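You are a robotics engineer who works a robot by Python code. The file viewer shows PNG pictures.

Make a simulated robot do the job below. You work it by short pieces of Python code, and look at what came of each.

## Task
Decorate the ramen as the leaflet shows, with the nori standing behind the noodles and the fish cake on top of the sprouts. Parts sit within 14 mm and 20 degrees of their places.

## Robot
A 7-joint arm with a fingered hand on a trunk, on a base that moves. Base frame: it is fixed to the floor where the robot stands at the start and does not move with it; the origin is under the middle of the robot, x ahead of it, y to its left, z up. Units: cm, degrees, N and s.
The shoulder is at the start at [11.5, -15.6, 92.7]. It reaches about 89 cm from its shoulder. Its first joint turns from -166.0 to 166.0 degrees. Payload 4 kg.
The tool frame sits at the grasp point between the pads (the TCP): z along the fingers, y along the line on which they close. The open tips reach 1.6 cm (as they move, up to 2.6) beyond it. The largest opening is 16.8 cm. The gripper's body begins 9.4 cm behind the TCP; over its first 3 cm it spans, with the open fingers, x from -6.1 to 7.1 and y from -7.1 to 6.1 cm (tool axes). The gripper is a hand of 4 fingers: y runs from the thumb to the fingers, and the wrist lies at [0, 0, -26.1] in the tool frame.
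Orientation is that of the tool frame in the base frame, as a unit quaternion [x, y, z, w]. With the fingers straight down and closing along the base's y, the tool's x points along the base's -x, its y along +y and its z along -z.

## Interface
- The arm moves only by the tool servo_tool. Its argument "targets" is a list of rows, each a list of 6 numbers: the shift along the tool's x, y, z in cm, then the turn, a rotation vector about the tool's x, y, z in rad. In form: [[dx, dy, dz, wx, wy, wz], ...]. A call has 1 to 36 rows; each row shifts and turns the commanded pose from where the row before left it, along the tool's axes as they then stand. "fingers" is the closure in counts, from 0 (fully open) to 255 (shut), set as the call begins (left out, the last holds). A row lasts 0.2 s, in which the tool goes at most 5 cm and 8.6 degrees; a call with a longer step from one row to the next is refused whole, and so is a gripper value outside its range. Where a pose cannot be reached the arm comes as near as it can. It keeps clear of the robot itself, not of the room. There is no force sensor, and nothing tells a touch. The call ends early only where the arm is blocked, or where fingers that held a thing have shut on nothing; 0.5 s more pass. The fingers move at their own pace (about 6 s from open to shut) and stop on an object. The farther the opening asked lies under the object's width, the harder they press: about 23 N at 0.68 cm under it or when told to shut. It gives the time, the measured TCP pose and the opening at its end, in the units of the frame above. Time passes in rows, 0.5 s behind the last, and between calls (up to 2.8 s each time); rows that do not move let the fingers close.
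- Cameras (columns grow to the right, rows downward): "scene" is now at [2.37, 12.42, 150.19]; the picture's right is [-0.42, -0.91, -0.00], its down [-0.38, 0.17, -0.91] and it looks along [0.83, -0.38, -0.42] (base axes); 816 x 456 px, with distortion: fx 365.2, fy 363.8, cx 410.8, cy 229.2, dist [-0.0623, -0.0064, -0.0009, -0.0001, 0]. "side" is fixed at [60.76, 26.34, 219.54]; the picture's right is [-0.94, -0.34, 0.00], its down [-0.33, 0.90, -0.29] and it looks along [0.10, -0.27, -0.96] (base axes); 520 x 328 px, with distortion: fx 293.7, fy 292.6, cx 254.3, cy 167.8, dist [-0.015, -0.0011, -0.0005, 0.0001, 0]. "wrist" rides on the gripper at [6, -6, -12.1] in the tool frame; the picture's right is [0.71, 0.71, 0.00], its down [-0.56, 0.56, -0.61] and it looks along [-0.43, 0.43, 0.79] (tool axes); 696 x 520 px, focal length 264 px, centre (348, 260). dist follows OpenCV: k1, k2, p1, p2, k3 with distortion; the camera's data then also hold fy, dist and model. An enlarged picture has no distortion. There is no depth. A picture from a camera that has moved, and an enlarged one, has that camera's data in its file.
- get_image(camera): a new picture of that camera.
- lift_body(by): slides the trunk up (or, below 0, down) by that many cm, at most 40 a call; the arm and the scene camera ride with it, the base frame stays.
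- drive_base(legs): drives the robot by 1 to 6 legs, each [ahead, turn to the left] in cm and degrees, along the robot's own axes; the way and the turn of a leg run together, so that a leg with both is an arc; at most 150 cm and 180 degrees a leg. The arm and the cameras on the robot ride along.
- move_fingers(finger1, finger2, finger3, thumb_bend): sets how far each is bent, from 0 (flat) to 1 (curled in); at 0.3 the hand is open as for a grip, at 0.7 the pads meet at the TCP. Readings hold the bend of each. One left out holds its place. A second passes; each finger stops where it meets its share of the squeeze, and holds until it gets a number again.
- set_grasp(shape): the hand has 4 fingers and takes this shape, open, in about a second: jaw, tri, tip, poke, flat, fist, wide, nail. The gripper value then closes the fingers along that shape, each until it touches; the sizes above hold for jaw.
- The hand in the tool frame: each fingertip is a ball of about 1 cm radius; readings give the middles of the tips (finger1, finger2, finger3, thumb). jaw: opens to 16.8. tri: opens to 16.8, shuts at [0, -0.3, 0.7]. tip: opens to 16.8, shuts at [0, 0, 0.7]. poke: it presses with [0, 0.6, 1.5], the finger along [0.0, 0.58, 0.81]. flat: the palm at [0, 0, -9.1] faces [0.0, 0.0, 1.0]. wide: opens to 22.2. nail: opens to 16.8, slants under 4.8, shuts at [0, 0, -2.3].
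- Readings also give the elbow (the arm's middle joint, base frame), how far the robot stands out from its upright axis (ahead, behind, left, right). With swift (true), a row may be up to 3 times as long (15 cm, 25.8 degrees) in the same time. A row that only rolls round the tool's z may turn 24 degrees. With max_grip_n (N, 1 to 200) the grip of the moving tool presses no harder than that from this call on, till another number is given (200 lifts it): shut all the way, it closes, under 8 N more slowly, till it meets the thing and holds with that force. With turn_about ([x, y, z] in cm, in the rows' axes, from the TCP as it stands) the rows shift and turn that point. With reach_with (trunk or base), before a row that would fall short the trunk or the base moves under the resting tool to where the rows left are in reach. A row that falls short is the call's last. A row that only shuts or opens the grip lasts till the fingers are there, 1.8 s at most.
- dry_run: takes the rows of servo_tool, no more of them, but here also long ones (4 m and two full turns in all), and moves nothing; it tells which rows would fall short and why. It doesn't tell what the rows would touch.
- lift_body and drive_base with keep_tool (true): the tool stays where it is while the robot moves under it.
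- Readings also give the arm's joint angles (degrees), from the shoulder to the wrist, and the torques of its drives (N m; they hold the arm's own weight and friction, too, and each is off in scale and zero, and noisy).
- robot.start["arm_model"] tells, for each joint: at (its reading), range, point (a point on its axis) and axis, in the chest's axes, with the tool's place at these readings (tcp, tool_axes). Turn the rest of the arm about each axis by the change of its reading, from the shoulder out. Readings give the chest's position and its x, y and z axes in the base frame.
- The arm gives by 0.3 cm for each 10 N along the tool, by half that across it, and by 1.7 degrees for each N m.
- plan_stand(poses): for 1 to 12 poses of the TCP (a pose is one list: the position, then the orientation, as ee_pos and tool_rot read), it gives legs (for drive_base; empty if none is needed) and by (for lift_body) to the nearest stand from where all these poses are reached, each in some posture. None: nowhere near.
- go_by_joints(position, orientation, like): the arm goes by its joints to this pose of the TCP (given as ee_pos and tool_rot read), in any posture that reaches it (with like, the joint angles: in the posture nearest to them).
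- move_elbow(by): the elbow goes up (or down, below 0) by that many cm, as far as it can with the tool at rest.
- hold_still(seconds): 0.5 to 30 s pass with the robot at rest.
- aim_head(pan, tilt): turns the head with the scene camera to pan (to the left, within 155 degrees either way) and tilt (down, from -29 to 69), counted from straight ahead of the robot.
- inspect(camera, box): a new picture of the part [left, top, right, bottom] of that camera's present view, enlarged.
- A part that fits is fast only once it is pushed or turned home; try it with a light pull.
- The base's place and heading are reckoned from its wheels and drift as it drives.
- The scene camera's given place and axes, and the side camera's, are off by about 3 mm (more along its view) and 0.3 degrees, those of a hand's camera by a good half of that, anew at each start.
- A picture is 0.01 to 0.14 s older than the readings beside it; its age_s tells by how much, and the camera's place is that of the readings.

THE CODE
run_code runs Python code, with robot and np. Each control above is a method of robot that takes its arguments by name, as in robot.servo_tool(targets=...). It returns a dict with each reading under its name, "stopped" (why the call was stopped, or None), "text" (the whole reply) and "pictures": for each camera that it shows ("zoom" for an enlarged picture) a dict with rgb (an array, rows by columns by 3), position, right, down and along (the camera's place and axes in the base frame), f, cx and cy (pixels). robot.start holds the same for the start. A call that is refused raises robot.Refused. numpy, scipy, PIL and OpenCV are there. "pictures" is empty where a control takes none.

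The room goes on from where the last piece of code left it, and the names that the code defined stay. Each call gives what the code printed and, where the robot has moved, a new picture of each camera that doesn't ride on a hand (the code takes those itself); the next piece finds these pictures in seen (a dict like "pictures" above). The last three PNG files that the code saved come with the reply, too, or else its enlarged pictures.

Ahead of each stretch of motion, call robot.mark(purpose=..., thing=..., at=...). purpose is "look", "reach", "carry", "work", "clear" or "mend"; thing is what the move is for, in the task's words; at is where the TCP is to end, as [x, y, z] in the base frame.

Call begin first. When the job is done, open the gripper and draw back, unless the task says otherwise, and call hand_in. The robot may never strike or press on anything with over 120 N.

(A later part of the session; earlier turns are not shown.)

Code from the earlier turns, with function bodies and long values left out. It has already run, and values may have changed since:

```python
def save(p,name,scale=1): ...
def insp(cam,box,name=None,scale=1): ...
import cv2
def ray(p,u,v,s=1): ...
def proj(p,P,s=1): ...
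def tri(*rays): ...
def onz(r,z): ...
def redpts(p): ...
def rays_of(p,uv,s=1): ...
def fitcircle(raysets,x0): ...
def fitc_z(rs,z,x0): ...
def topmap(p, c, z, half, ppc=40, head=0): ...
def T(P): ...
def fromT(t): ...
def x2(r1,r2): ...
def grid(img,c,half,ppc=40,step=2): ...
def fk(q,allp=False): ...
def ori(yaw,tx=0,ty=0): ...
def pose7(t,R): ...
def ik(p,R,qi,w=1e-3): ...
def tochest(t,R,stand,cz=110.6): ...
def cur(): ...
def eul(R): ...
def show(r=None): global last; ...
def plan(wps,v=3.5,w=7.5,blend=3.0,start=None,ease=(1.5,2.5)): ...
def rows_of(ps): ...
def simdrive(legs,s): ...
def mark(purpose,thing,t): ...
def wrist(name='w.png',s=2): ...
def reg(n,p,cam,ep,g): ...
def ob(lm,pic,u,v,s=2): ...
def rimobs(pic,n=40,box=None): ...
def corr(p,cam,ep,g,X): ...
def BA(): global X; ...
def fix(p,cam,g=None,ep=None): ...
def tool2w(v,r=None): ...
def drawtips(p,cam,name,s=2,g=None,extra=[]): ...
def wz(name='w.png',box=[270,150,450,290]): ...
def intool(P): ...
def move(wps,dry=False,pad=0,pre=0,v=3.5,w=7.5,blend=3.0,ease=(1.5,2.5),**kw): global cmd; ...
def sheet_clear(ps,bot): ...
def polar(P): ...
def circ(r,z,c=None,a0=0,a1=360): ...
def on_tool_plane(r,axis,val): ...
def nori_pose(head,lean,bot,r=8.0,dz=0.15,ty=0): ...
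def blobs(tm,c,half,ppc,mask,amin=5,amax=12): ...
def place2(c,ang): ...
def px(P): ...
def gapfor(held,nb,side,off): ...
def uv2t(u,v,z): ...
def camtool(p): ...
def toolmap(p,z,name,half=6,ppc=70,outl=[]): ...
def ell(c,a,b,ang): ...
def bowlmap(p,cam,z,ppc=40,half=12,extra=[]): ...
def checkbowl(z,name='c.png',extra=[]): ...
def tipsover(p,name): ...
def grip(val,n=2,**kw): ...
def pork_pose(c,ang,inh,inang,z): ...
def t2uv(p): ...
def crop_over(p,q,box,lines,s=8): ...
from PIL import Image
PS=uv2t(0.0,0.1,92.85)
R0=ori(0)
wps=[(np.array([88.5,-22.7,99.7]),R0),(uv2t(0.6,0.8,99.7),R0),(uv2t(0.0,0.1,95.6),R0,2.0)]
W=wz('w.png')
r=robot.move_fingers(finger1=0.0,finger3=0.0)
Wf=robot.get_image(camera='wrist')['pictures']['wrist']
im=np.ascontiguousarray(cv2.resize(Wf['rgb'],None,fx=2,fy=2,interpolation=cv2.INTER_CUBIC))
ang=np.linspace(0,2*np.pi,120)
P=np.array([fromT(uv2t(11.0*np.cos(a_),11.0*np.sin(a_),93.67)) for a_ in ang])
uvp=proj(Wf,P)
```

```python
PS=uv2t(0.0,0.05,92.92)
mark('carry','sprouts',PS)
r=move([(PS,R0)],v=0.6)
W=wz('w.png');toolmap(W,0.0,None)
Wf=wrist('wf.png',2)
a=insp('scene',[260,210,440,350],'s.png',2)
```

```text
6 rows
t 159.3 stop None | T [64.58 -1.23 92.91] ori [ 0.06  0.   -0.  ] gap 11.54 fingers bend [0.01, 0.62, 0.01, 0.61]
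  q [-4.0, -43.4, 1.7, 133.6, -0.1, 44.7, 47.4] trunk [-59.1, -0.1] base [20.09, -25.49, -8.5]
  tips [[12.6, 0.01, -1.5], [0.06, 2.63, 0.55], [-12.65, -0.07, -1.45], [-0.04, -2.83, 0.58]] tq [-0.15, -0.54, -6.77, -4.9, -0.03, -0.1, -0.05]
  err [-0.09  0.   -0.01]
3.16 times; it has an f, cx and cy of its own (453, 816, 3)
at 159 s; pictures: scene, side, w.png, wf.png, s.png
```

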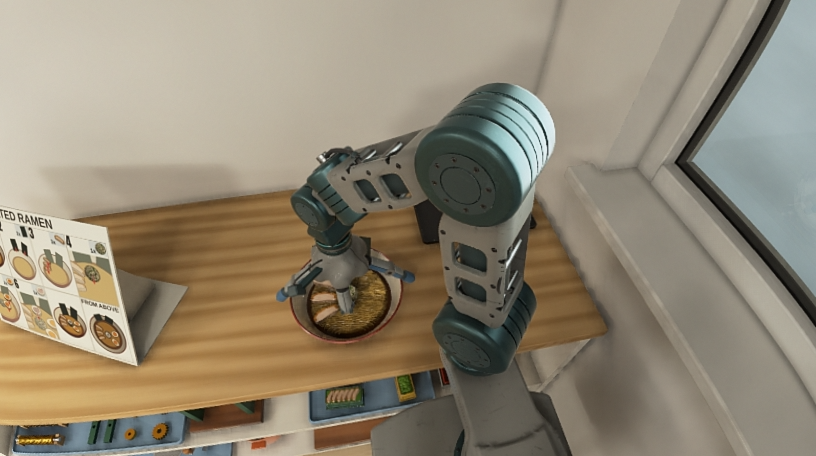

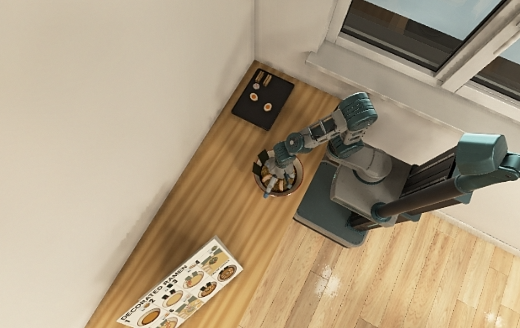

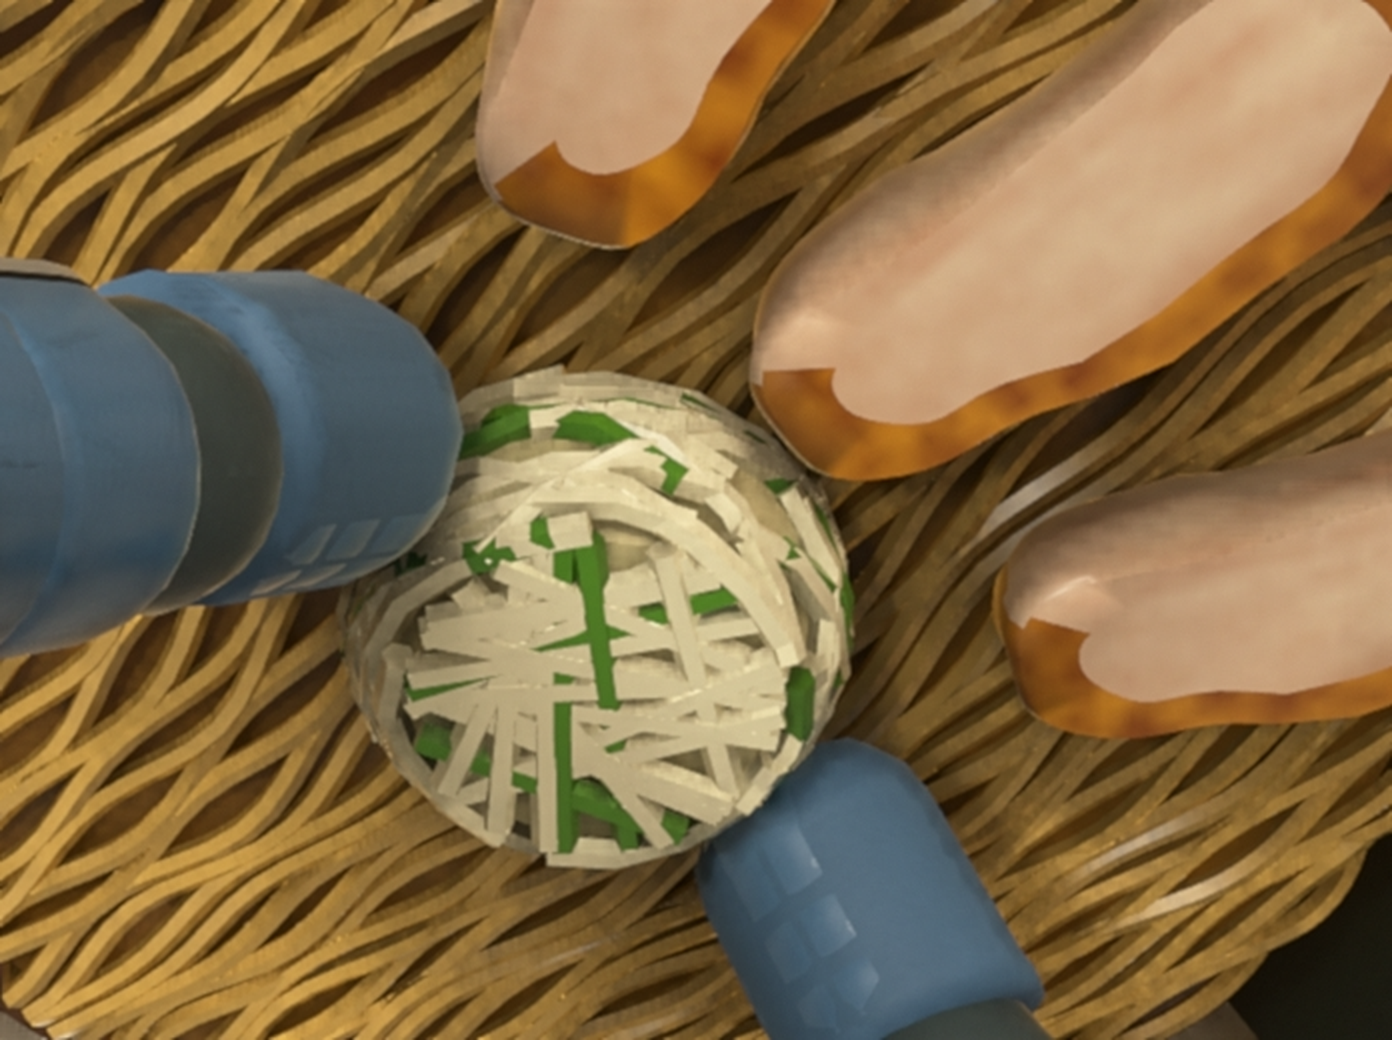

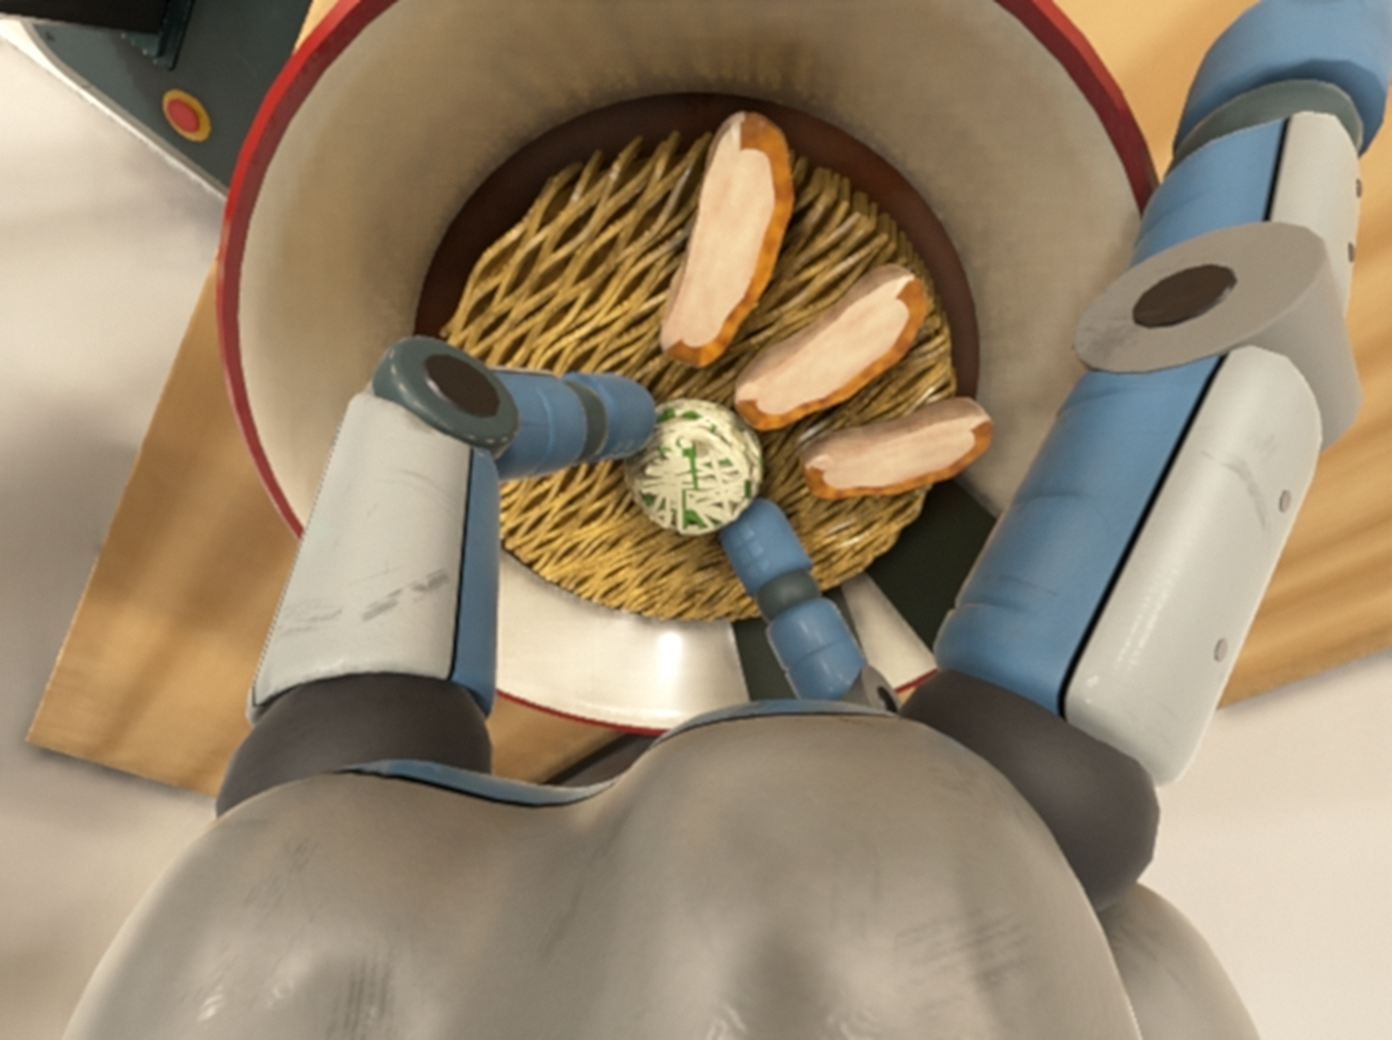

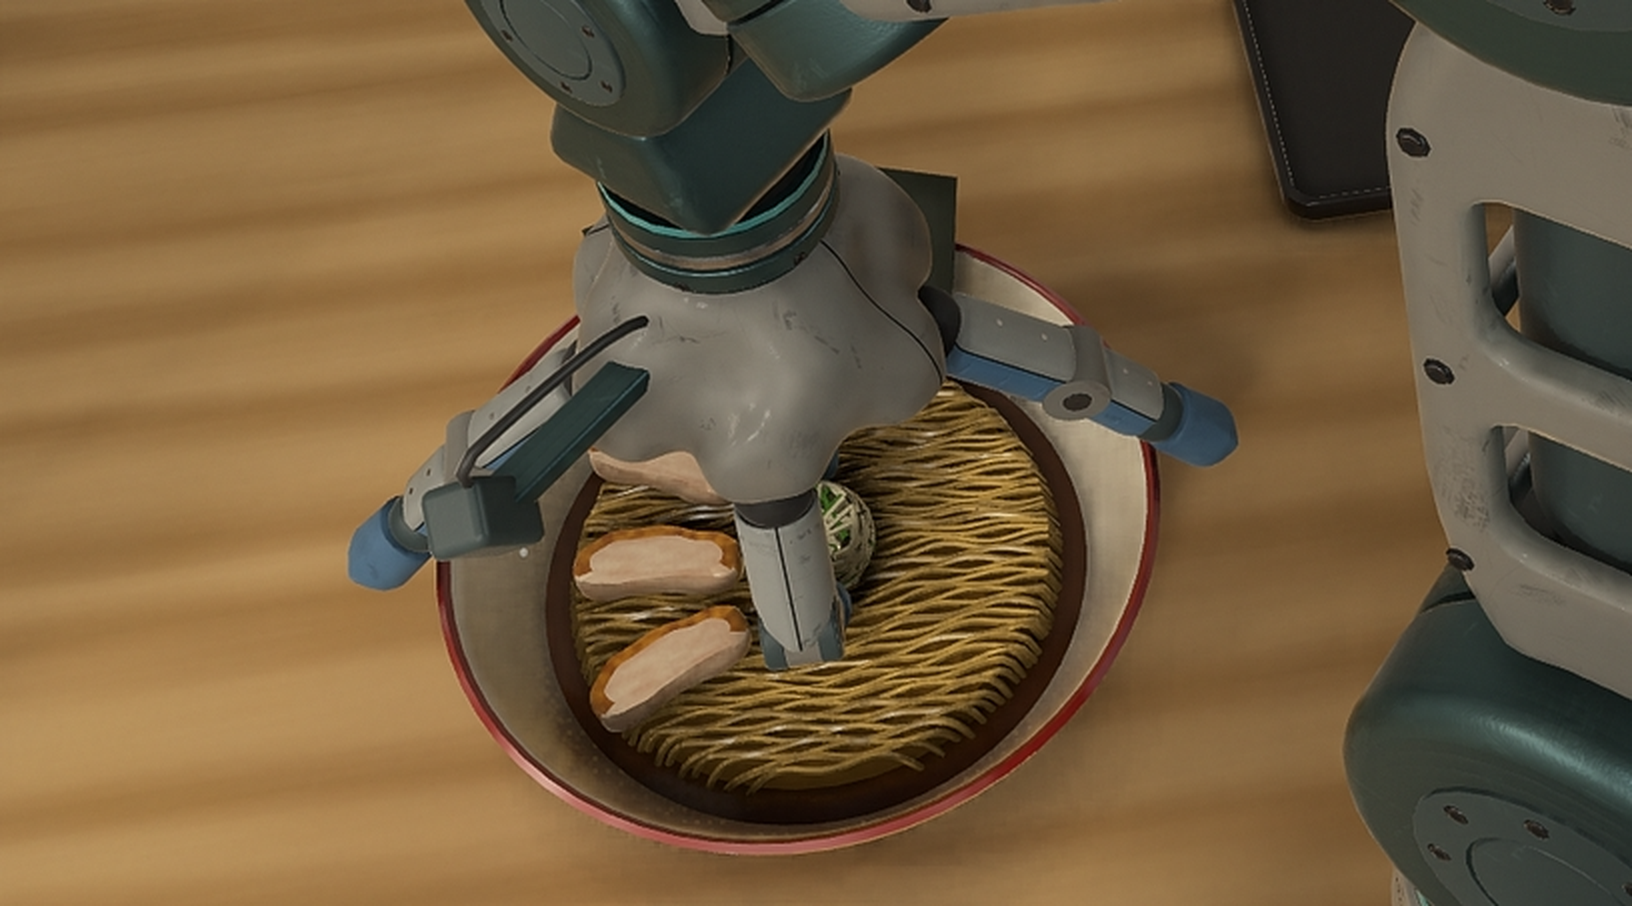

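```python
mark('clear','sprouts',PS+[0,0,6.8])
r=robot.move_fingers(finger2=0.57,thumb_bend=0.56);show(r)
W=wz('w.png')
```

```text
t 160.6 stop None | T [64.56 -1.24 92.94] ori [ 0.06  0.   -0.  ] gap 11.82 fingers bend [0.01, 0.59, 0.01, 0.56]
  q [-4.0, -43.5, 1.7, 133.6, -0.1, 44.7, 47.4] trunk [-59.1, -0.1] base [20.09, -25.49, -8.5]
  tips [[12.6, 0.01, -1.5], [-0.01, 3.33, 0.59], [-12.65, -0.07, -1.45], [-0.01, -3.74, 0.62]] tq [-0.18, -0.29, -6.57, -5.5, -0.05, -0.07, -0.07]
at 161 s; pictures: scene, side, w.png
```

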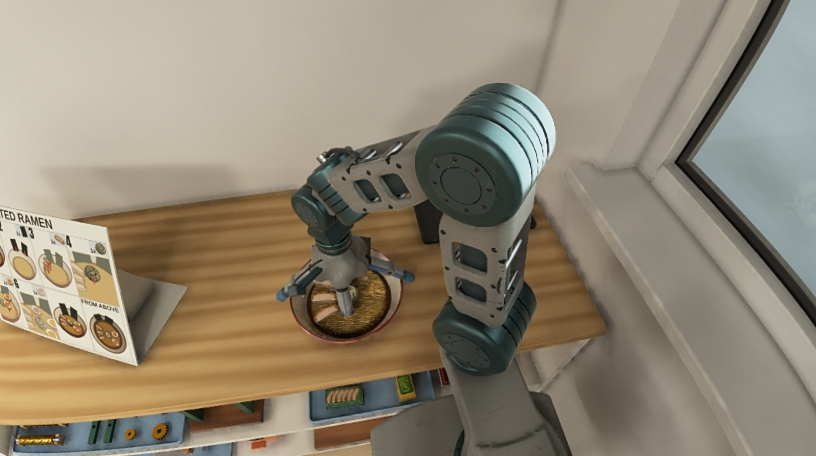

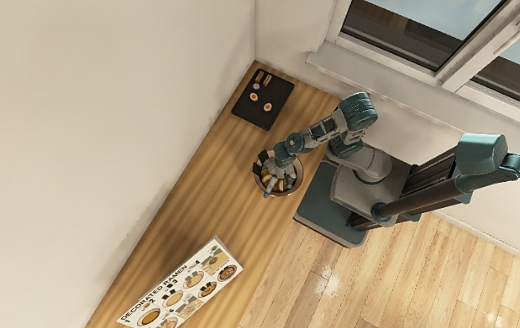

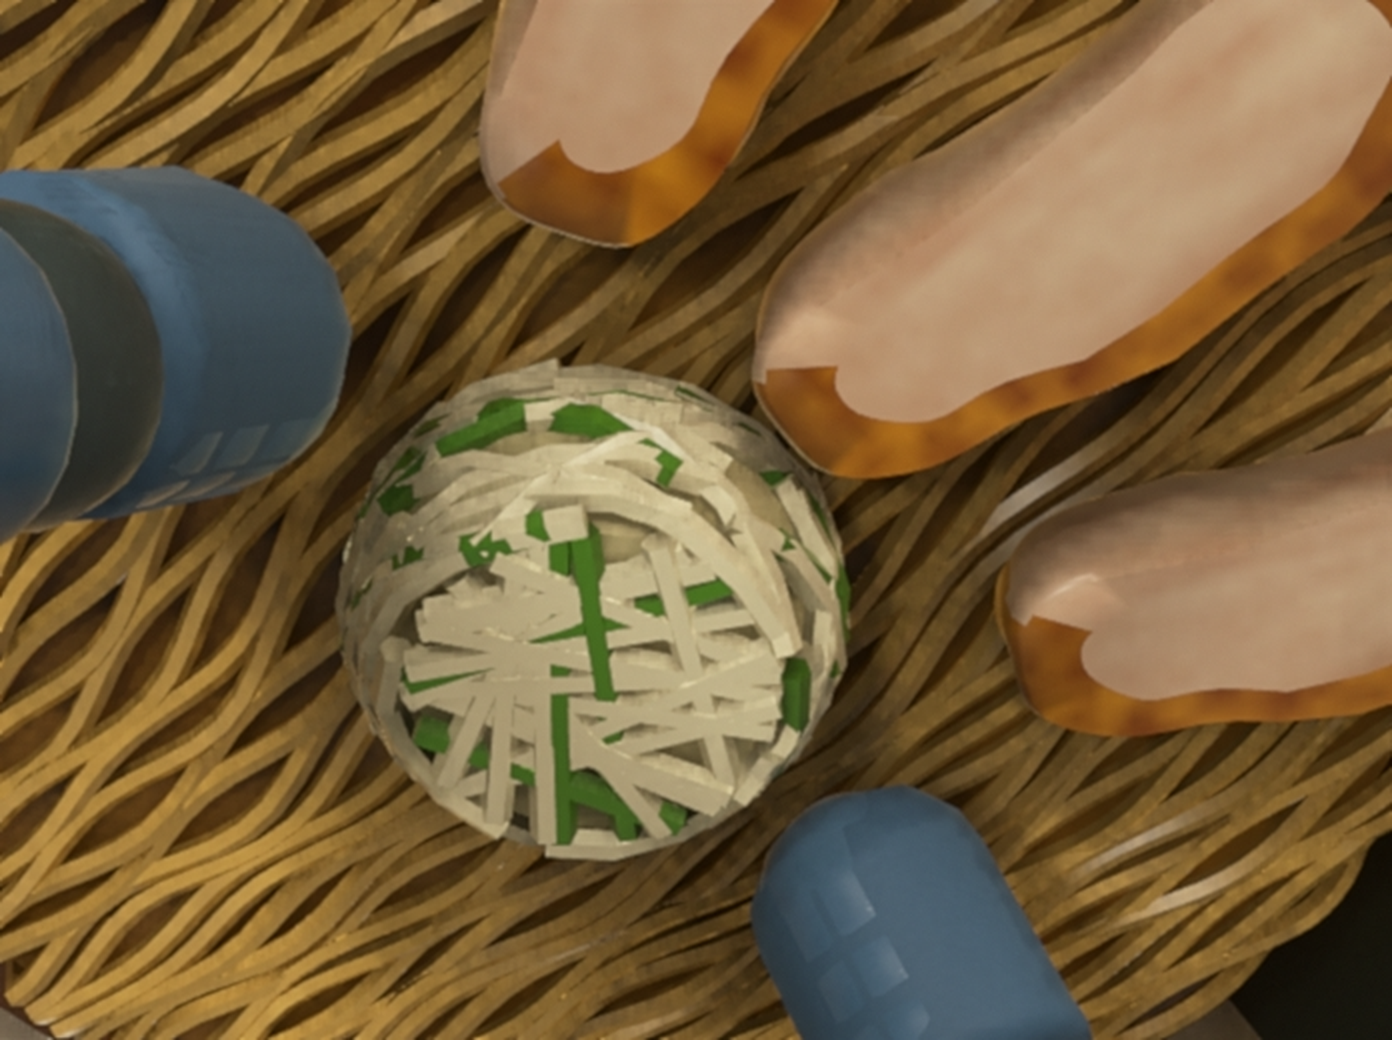

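```python
r=move([(PS+[0,0,6.8],R0)],ease=(1.5,1.0))
EB=np.array([85.58,-30.87,87.24])
mark('reach','egg',EB)
wps=[(np.array([84.6,-29.5,99.7]),R0),(EB+[0,0,3.2],R0,2.5)]
r=move(wps,fingers=184,max_grip_n=6)
W=wz('w.png',[250,110,450,280]);toolmap(W,cur()[0][2]-87.2,'tm.png',outl=[ell((0,0),2.42,1.85,0)])
Wf=wrist('wf.png',2)
a,b=checkbowl(92.3,'c.png')
```

```text
3 rows
t 161.7 stop None | T [64.65 -1.22 99.59] ori [ 0.06  0.01 -0.16] gap 11.83 fingers bend [0.01, 0.56, 0.01, 0.56]
  q [-4.3, -43.0, -6.9, 127.3, -0.1, 59.6, 47.3] trunk [-59.1, -0.1] base [20.09, -25.49, -8.5]
  tips [[12.6, 0.01, -1.5], [0.01, 3.93, 0.73], [-12.65, -0.07, -1.45], [-0.01, -3.74, 0.62]] tq [-0.51, 0.05, -5.52, -6.48, -0.01, -0.05, -0.1]
  err [-0.02  0.01 -0.13]
15 rows
t 165.1 stop None | T [ 85.6  -30.89  90.35] ori [-0.1  0.  -0. ] gap 4.65 tip bend [0.05, 0.59, 0.05, 0.59]
  q [26.3, -24.6, 30.3, 98.2, -0.1, 51.5, -1.8] trunk [-59.1, -0.1] base [20.09, -25.49, -8.5]
  tips [[12.42, 0.0, -1.32], [-0.04, 3.28, 0.75], [-12.43, 0.03, -1.26], [-0.03, -3.3, 0.7]] tq [-0.15, -0.8, -12.53, -5.42, -0.13, -0.12, -0.05]
  err [ 0.02 -0.02 -0.09]
at 165 s; pictures: scene, side, tm.png, wf.png, c.png
```

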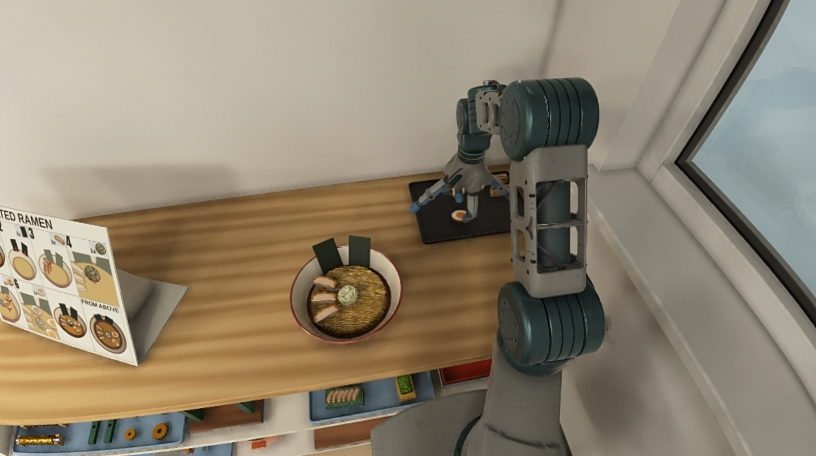

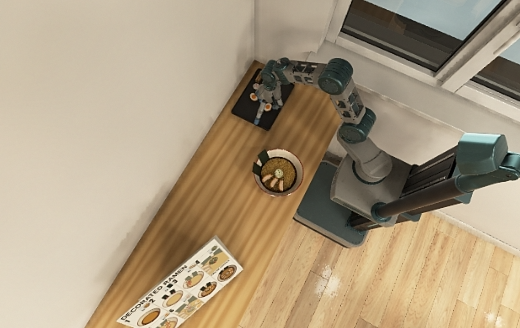

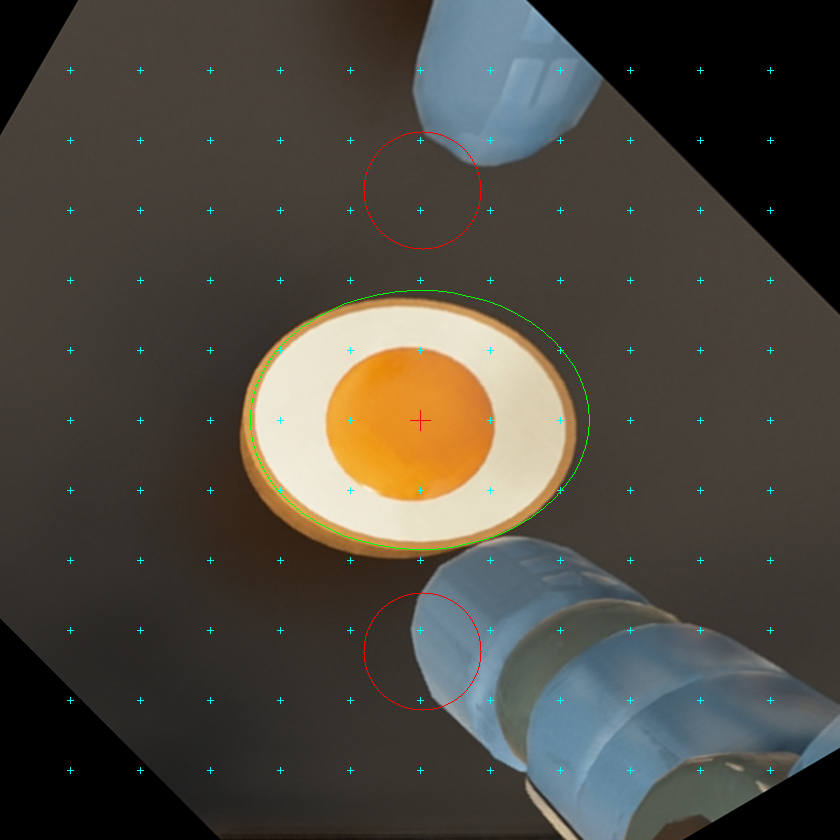

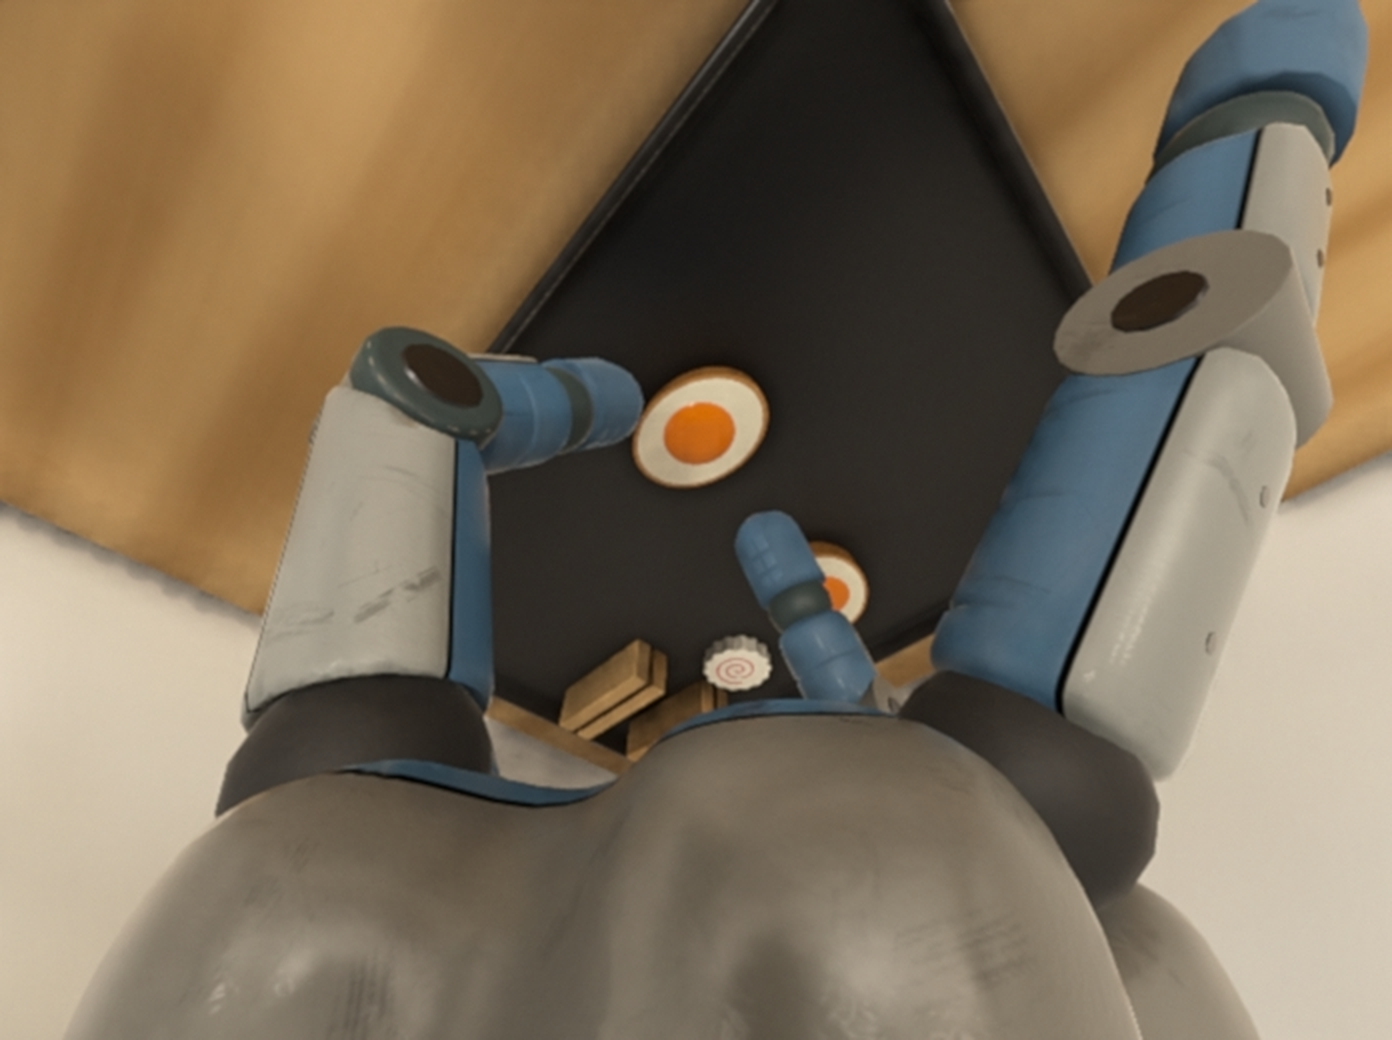

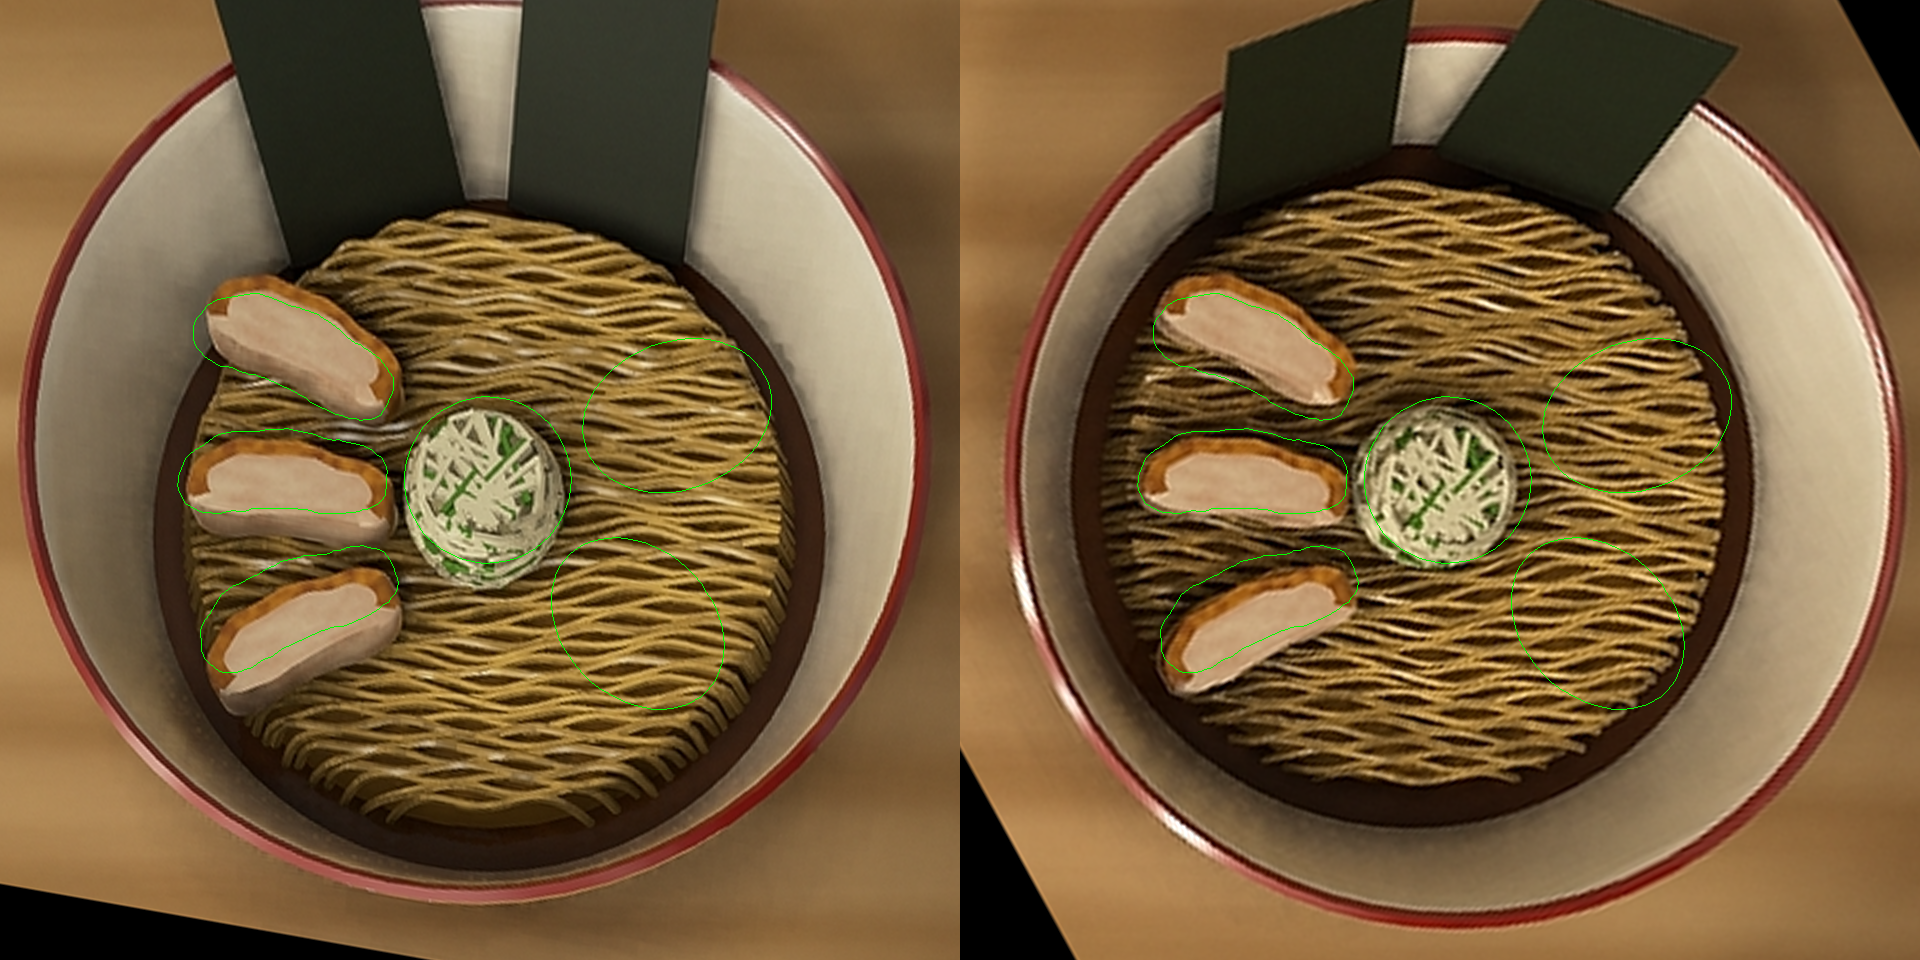

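```python
def yolk(p):
    h=cv2.cvtColor(np.ascontiguousarray(p['rgb']),cv2.COLOR_RGB2HSV)
    m=((h[...,1]>150)&(h[...,2]>150)&(h[...,0]>5)&(h[...,0]<24)).astype(np.uint8)
    m=cv2.morphologyEx(m,cv2.MORPH_OPEN,np.ones((9,9),np.uint8))
    cs,_=cv2.findContours(m,cv2.RETR_EXTERNAL,cv2.CHAIN_APPROX_NONE)
    return [cv2.fitEllipse(c) for c in cs if len(c)>40]
def white(img,thr=70):
    h=cv2.cvtColor(np.ascontiguousarray(img),cv2.COLOR_RGB2HSV)
    m=((h[...,1]<thr)&(h[...,2]>160)).astype(np.uint8)
    m=cv2.morphologyEx(m,cv2.MORPH_OPEN,np.ones((3,3),np.uint8))
    cs,_=cv2.findContours(m,cv2.RETR_EXTERNAL,cv2.CHAIN_APPROX_NONE)
    return [cv2.fitEllipse(c) for c in sorted(cs,key=cv2.contourArea,reverse=True)[:2] if len(c)>40]
raw=toolmap(W,cur()[0][2]-87.2,None);print(white(raw))
Sz=insp('scene',[440,195,490,235],'s.png');Dz=insp('side',[240,85,285,120],'d.png')
print(yolk(W),yolk(Sz),yolk(Dz))
WB=W;WfB=Wf
```

```text
[((409.4683837890625, 423.5585632324219), (232.36790466308594, 308.8175354003906), 95.5497817993164), ((553.1089477539062, 818.3523559570312), (7.548176288604736, 84.21305847167969), 139.42959594726562)]
11.24 times; it has an f, cx and cy of its own (453, 816, 3)
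9.29 times; it has an f, cx and cy of its own (327, 520, 3)
[((346.39410400390625, 326.371826171875), (91.34243774414062, 109.48758697509766), 73.05448150634766), ((362.5171813964844, 241.62551879882812), (29.203481674194336, 100.95152282714844), 84.05731201171875)] [((303.5399169921875, 281.7924499511719), (20.037723541259766, 72.57864379882812), 108.03978729248047), ((351.0559387207031, 226.96099853515625), (69.08352661132812, 89.52626037597656), 77.95043182373047)] [((308.2137756347656, 204.40667724609375), (37.05752944946289, 41.464698791503906), 67.78228759765625), ((178.06338500976562, 109.33946990966797), (35.477176666259766, 40.9293098449707), 117.52361297607422)]
at 165 s; pictures: s.png, d.png
```

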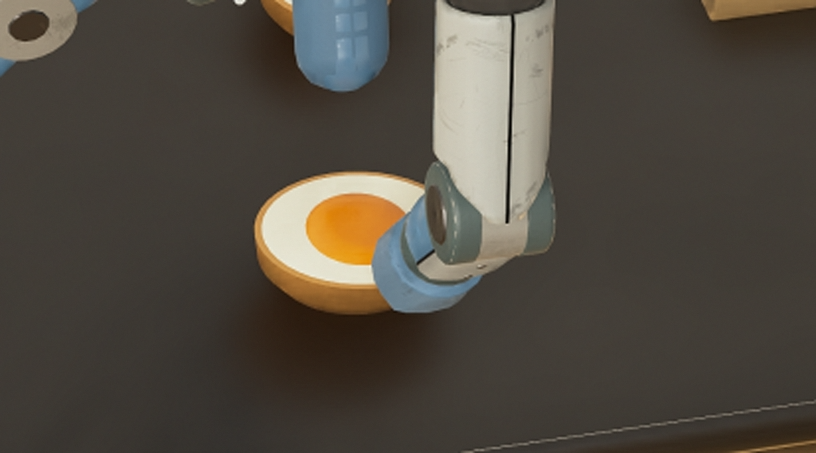

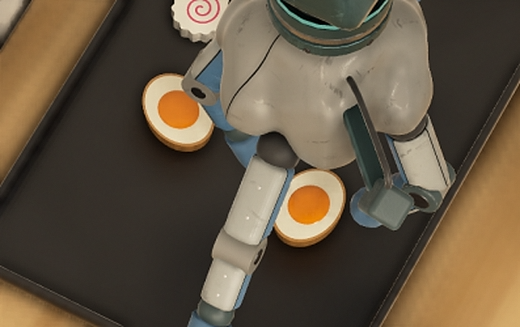

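```python
rw=ray(fix(W,'wrist'),346.4,326.4); rs=ray(fix(Sz,'scene','s1'),357,229); rd=ray(fix(Dz,'side'),308.2,204.4)
for c_ in [(rw,rs),(rw,rd),(rs,rd),(rw,rs,rd)]:
    P_,e_=tri(*c_);print(T(P_),e_)
print('eggA',T(onz(ray(fix(Dz,'side'),178.06,109.34),87.2)),'eggB',T(onz(rd,87.2)),T(onz(rw,87.2)))
im=topmap(fix(Dz,'side'),fromT([90,-32,0]),87.2,9,50,-8.5);print(white(im))
m1=topmap(fix(WfB,'wrist'),fromT([96,-30,0]),85.0,25,18,-8.5)
for f_ in (100,105,106,110): cv2.line(m1,(0,int((25-(f_-96))*18)),(900,int((25-(f_-96))*18)),(0,255,0),1)
Image.fromarray(np.hstack([im,m1])).save('m.png')
```

```text
[ 85.79 -30.93  86.94] [0. 0.]
[ 85.43 -30.57  87.8 ] [0.03 0.03]
[ 85.54 -30.82  87.23] [0. 0.]
[ 85.6  -30.83  87.2 ] [0.08 0.03 0.06]
eggA [ 94.51 -32.53  87.2 ] eggB [ 85.54 -30.83  87.2 ] [ 85.69 -30.83  87.2 ]
[((391.2067565917969, 676.0751953125), (155.07142639160156, 215.11260986328125), 92.0106430053711), ((326.8656005859375, 544.4105834960938), (111.68258666992188, 282.675537109375), 81.2778091430664)]
at 165 s; pictures: m.png
```

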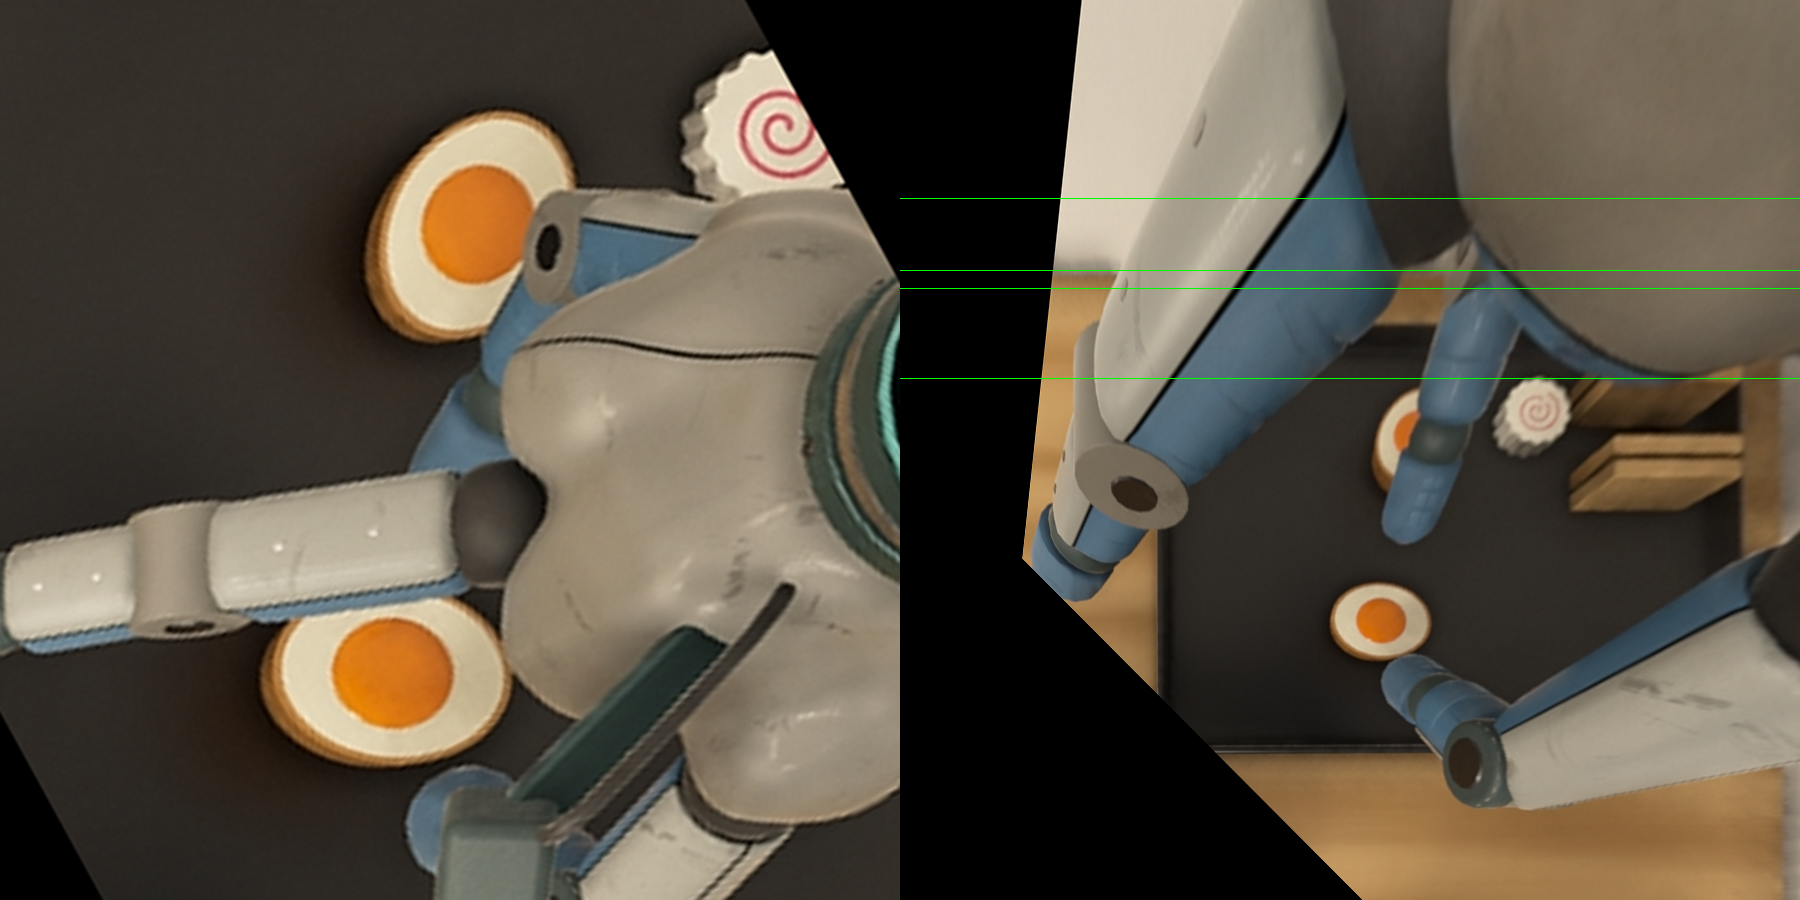

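```python
EB=np.array([85.56,-30.76,87.36]);RB=ori(-4)
mark('reach','egg',EB)
r=move([(EB,RB)],v=0.9)
W0=wz(None or 'w0.png');raw=toolmap(W0,cur()[0][2]-87.2,'tm0.png');print(white(raw)[0])
r=grip(219,1)
r=robot.move_fingers(finger1=0.0,finger3=0.0);show(r)
W=wz('w.png');raw=toolmap(W,cur()[0][2]-87.2,'tm.png');print(white(raw)[0])
Sz=insp('scene',[440,195,490,235],'s.png')
```

```text
5 rows
t 166.3 stop None | T [ 85.52 -30.88  87.48] ori [-3.75  0.   -0.  ] gap 4.65 tip bend [0.05, 0.59, 0.05, 0.59]
  q [25.7, -23.9, 33.9, 99.4, -0.1, 46.8, 2.0] trunk [-59.1, -0.1] base [20.09, -25.49, -8.5]
  tips [[12.42, 0.0, -1.32], [-0.04, 3.28, 0.75], [-12.43, 0.03, -1.26], [-0.03, -3.3, 0.7]] tq [-0.06, -0.44, -12.37, -5.79, -0.01, -0.14, -0.1]
  err [-0.04 -0.12  0.12]
((423.871337890625, 417.32598876953125), (235.1419219970703, 312.6419982910156), 91.62484741210938)
t 167.6 stop None | T [ 85.55 -30.88  87.46] ori [-4.16  0.   -0.  ] gap 3.13 tip bend [0.11, 0.63, 0.11, 0.63]
  q [25.7, -23.8, 33.9, 99.4, -0.1, 46.8, 2.4] trunk [-59.1, -0.1] base [20.09, -25.49, -8.5]
  tips [[11.74, 0.04, -0.58], [-0.05, 2.47, 0.62], [-11.78, -0.01, -0.65], [0.03, -2.3, 0.58]] tq [-0.29, -0.47, -12.69, -5.37, -0.01, -0.04, -0.06]
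t 168.6 stop None | T [ 85.55 -30.88  87.46] ori [-4.16  0.   -0.  ] gap 10.95 fingers bend [0.07, 0.63, 0.08, 0.63]
  q [25.7, -23.8, 33.9, 99.4, -0.1, 46.8, 2.4] trunk [-59.1, -0.1] base [20.09, -25.49, -8.5]
  tips [[12.08, -0.05, -1.03], [-0.05, 2.47, 0.62], [-12.04, 0.0, -0.86], [0.03, -2.3, 0.58]] tq [-0.16, -0.41, -12.65, -5.35, -0.01, -0.06, -0.08]
((425.8939208984375, 408.42333984375), (247.86862182617188, 309.01812744140625), 92.51089477539062)
11.24 times; it has an f, cx and cy of its own (453, 816, 3)
at 169 s; pictures: scene, side, w.png, tm.png, s.png
```

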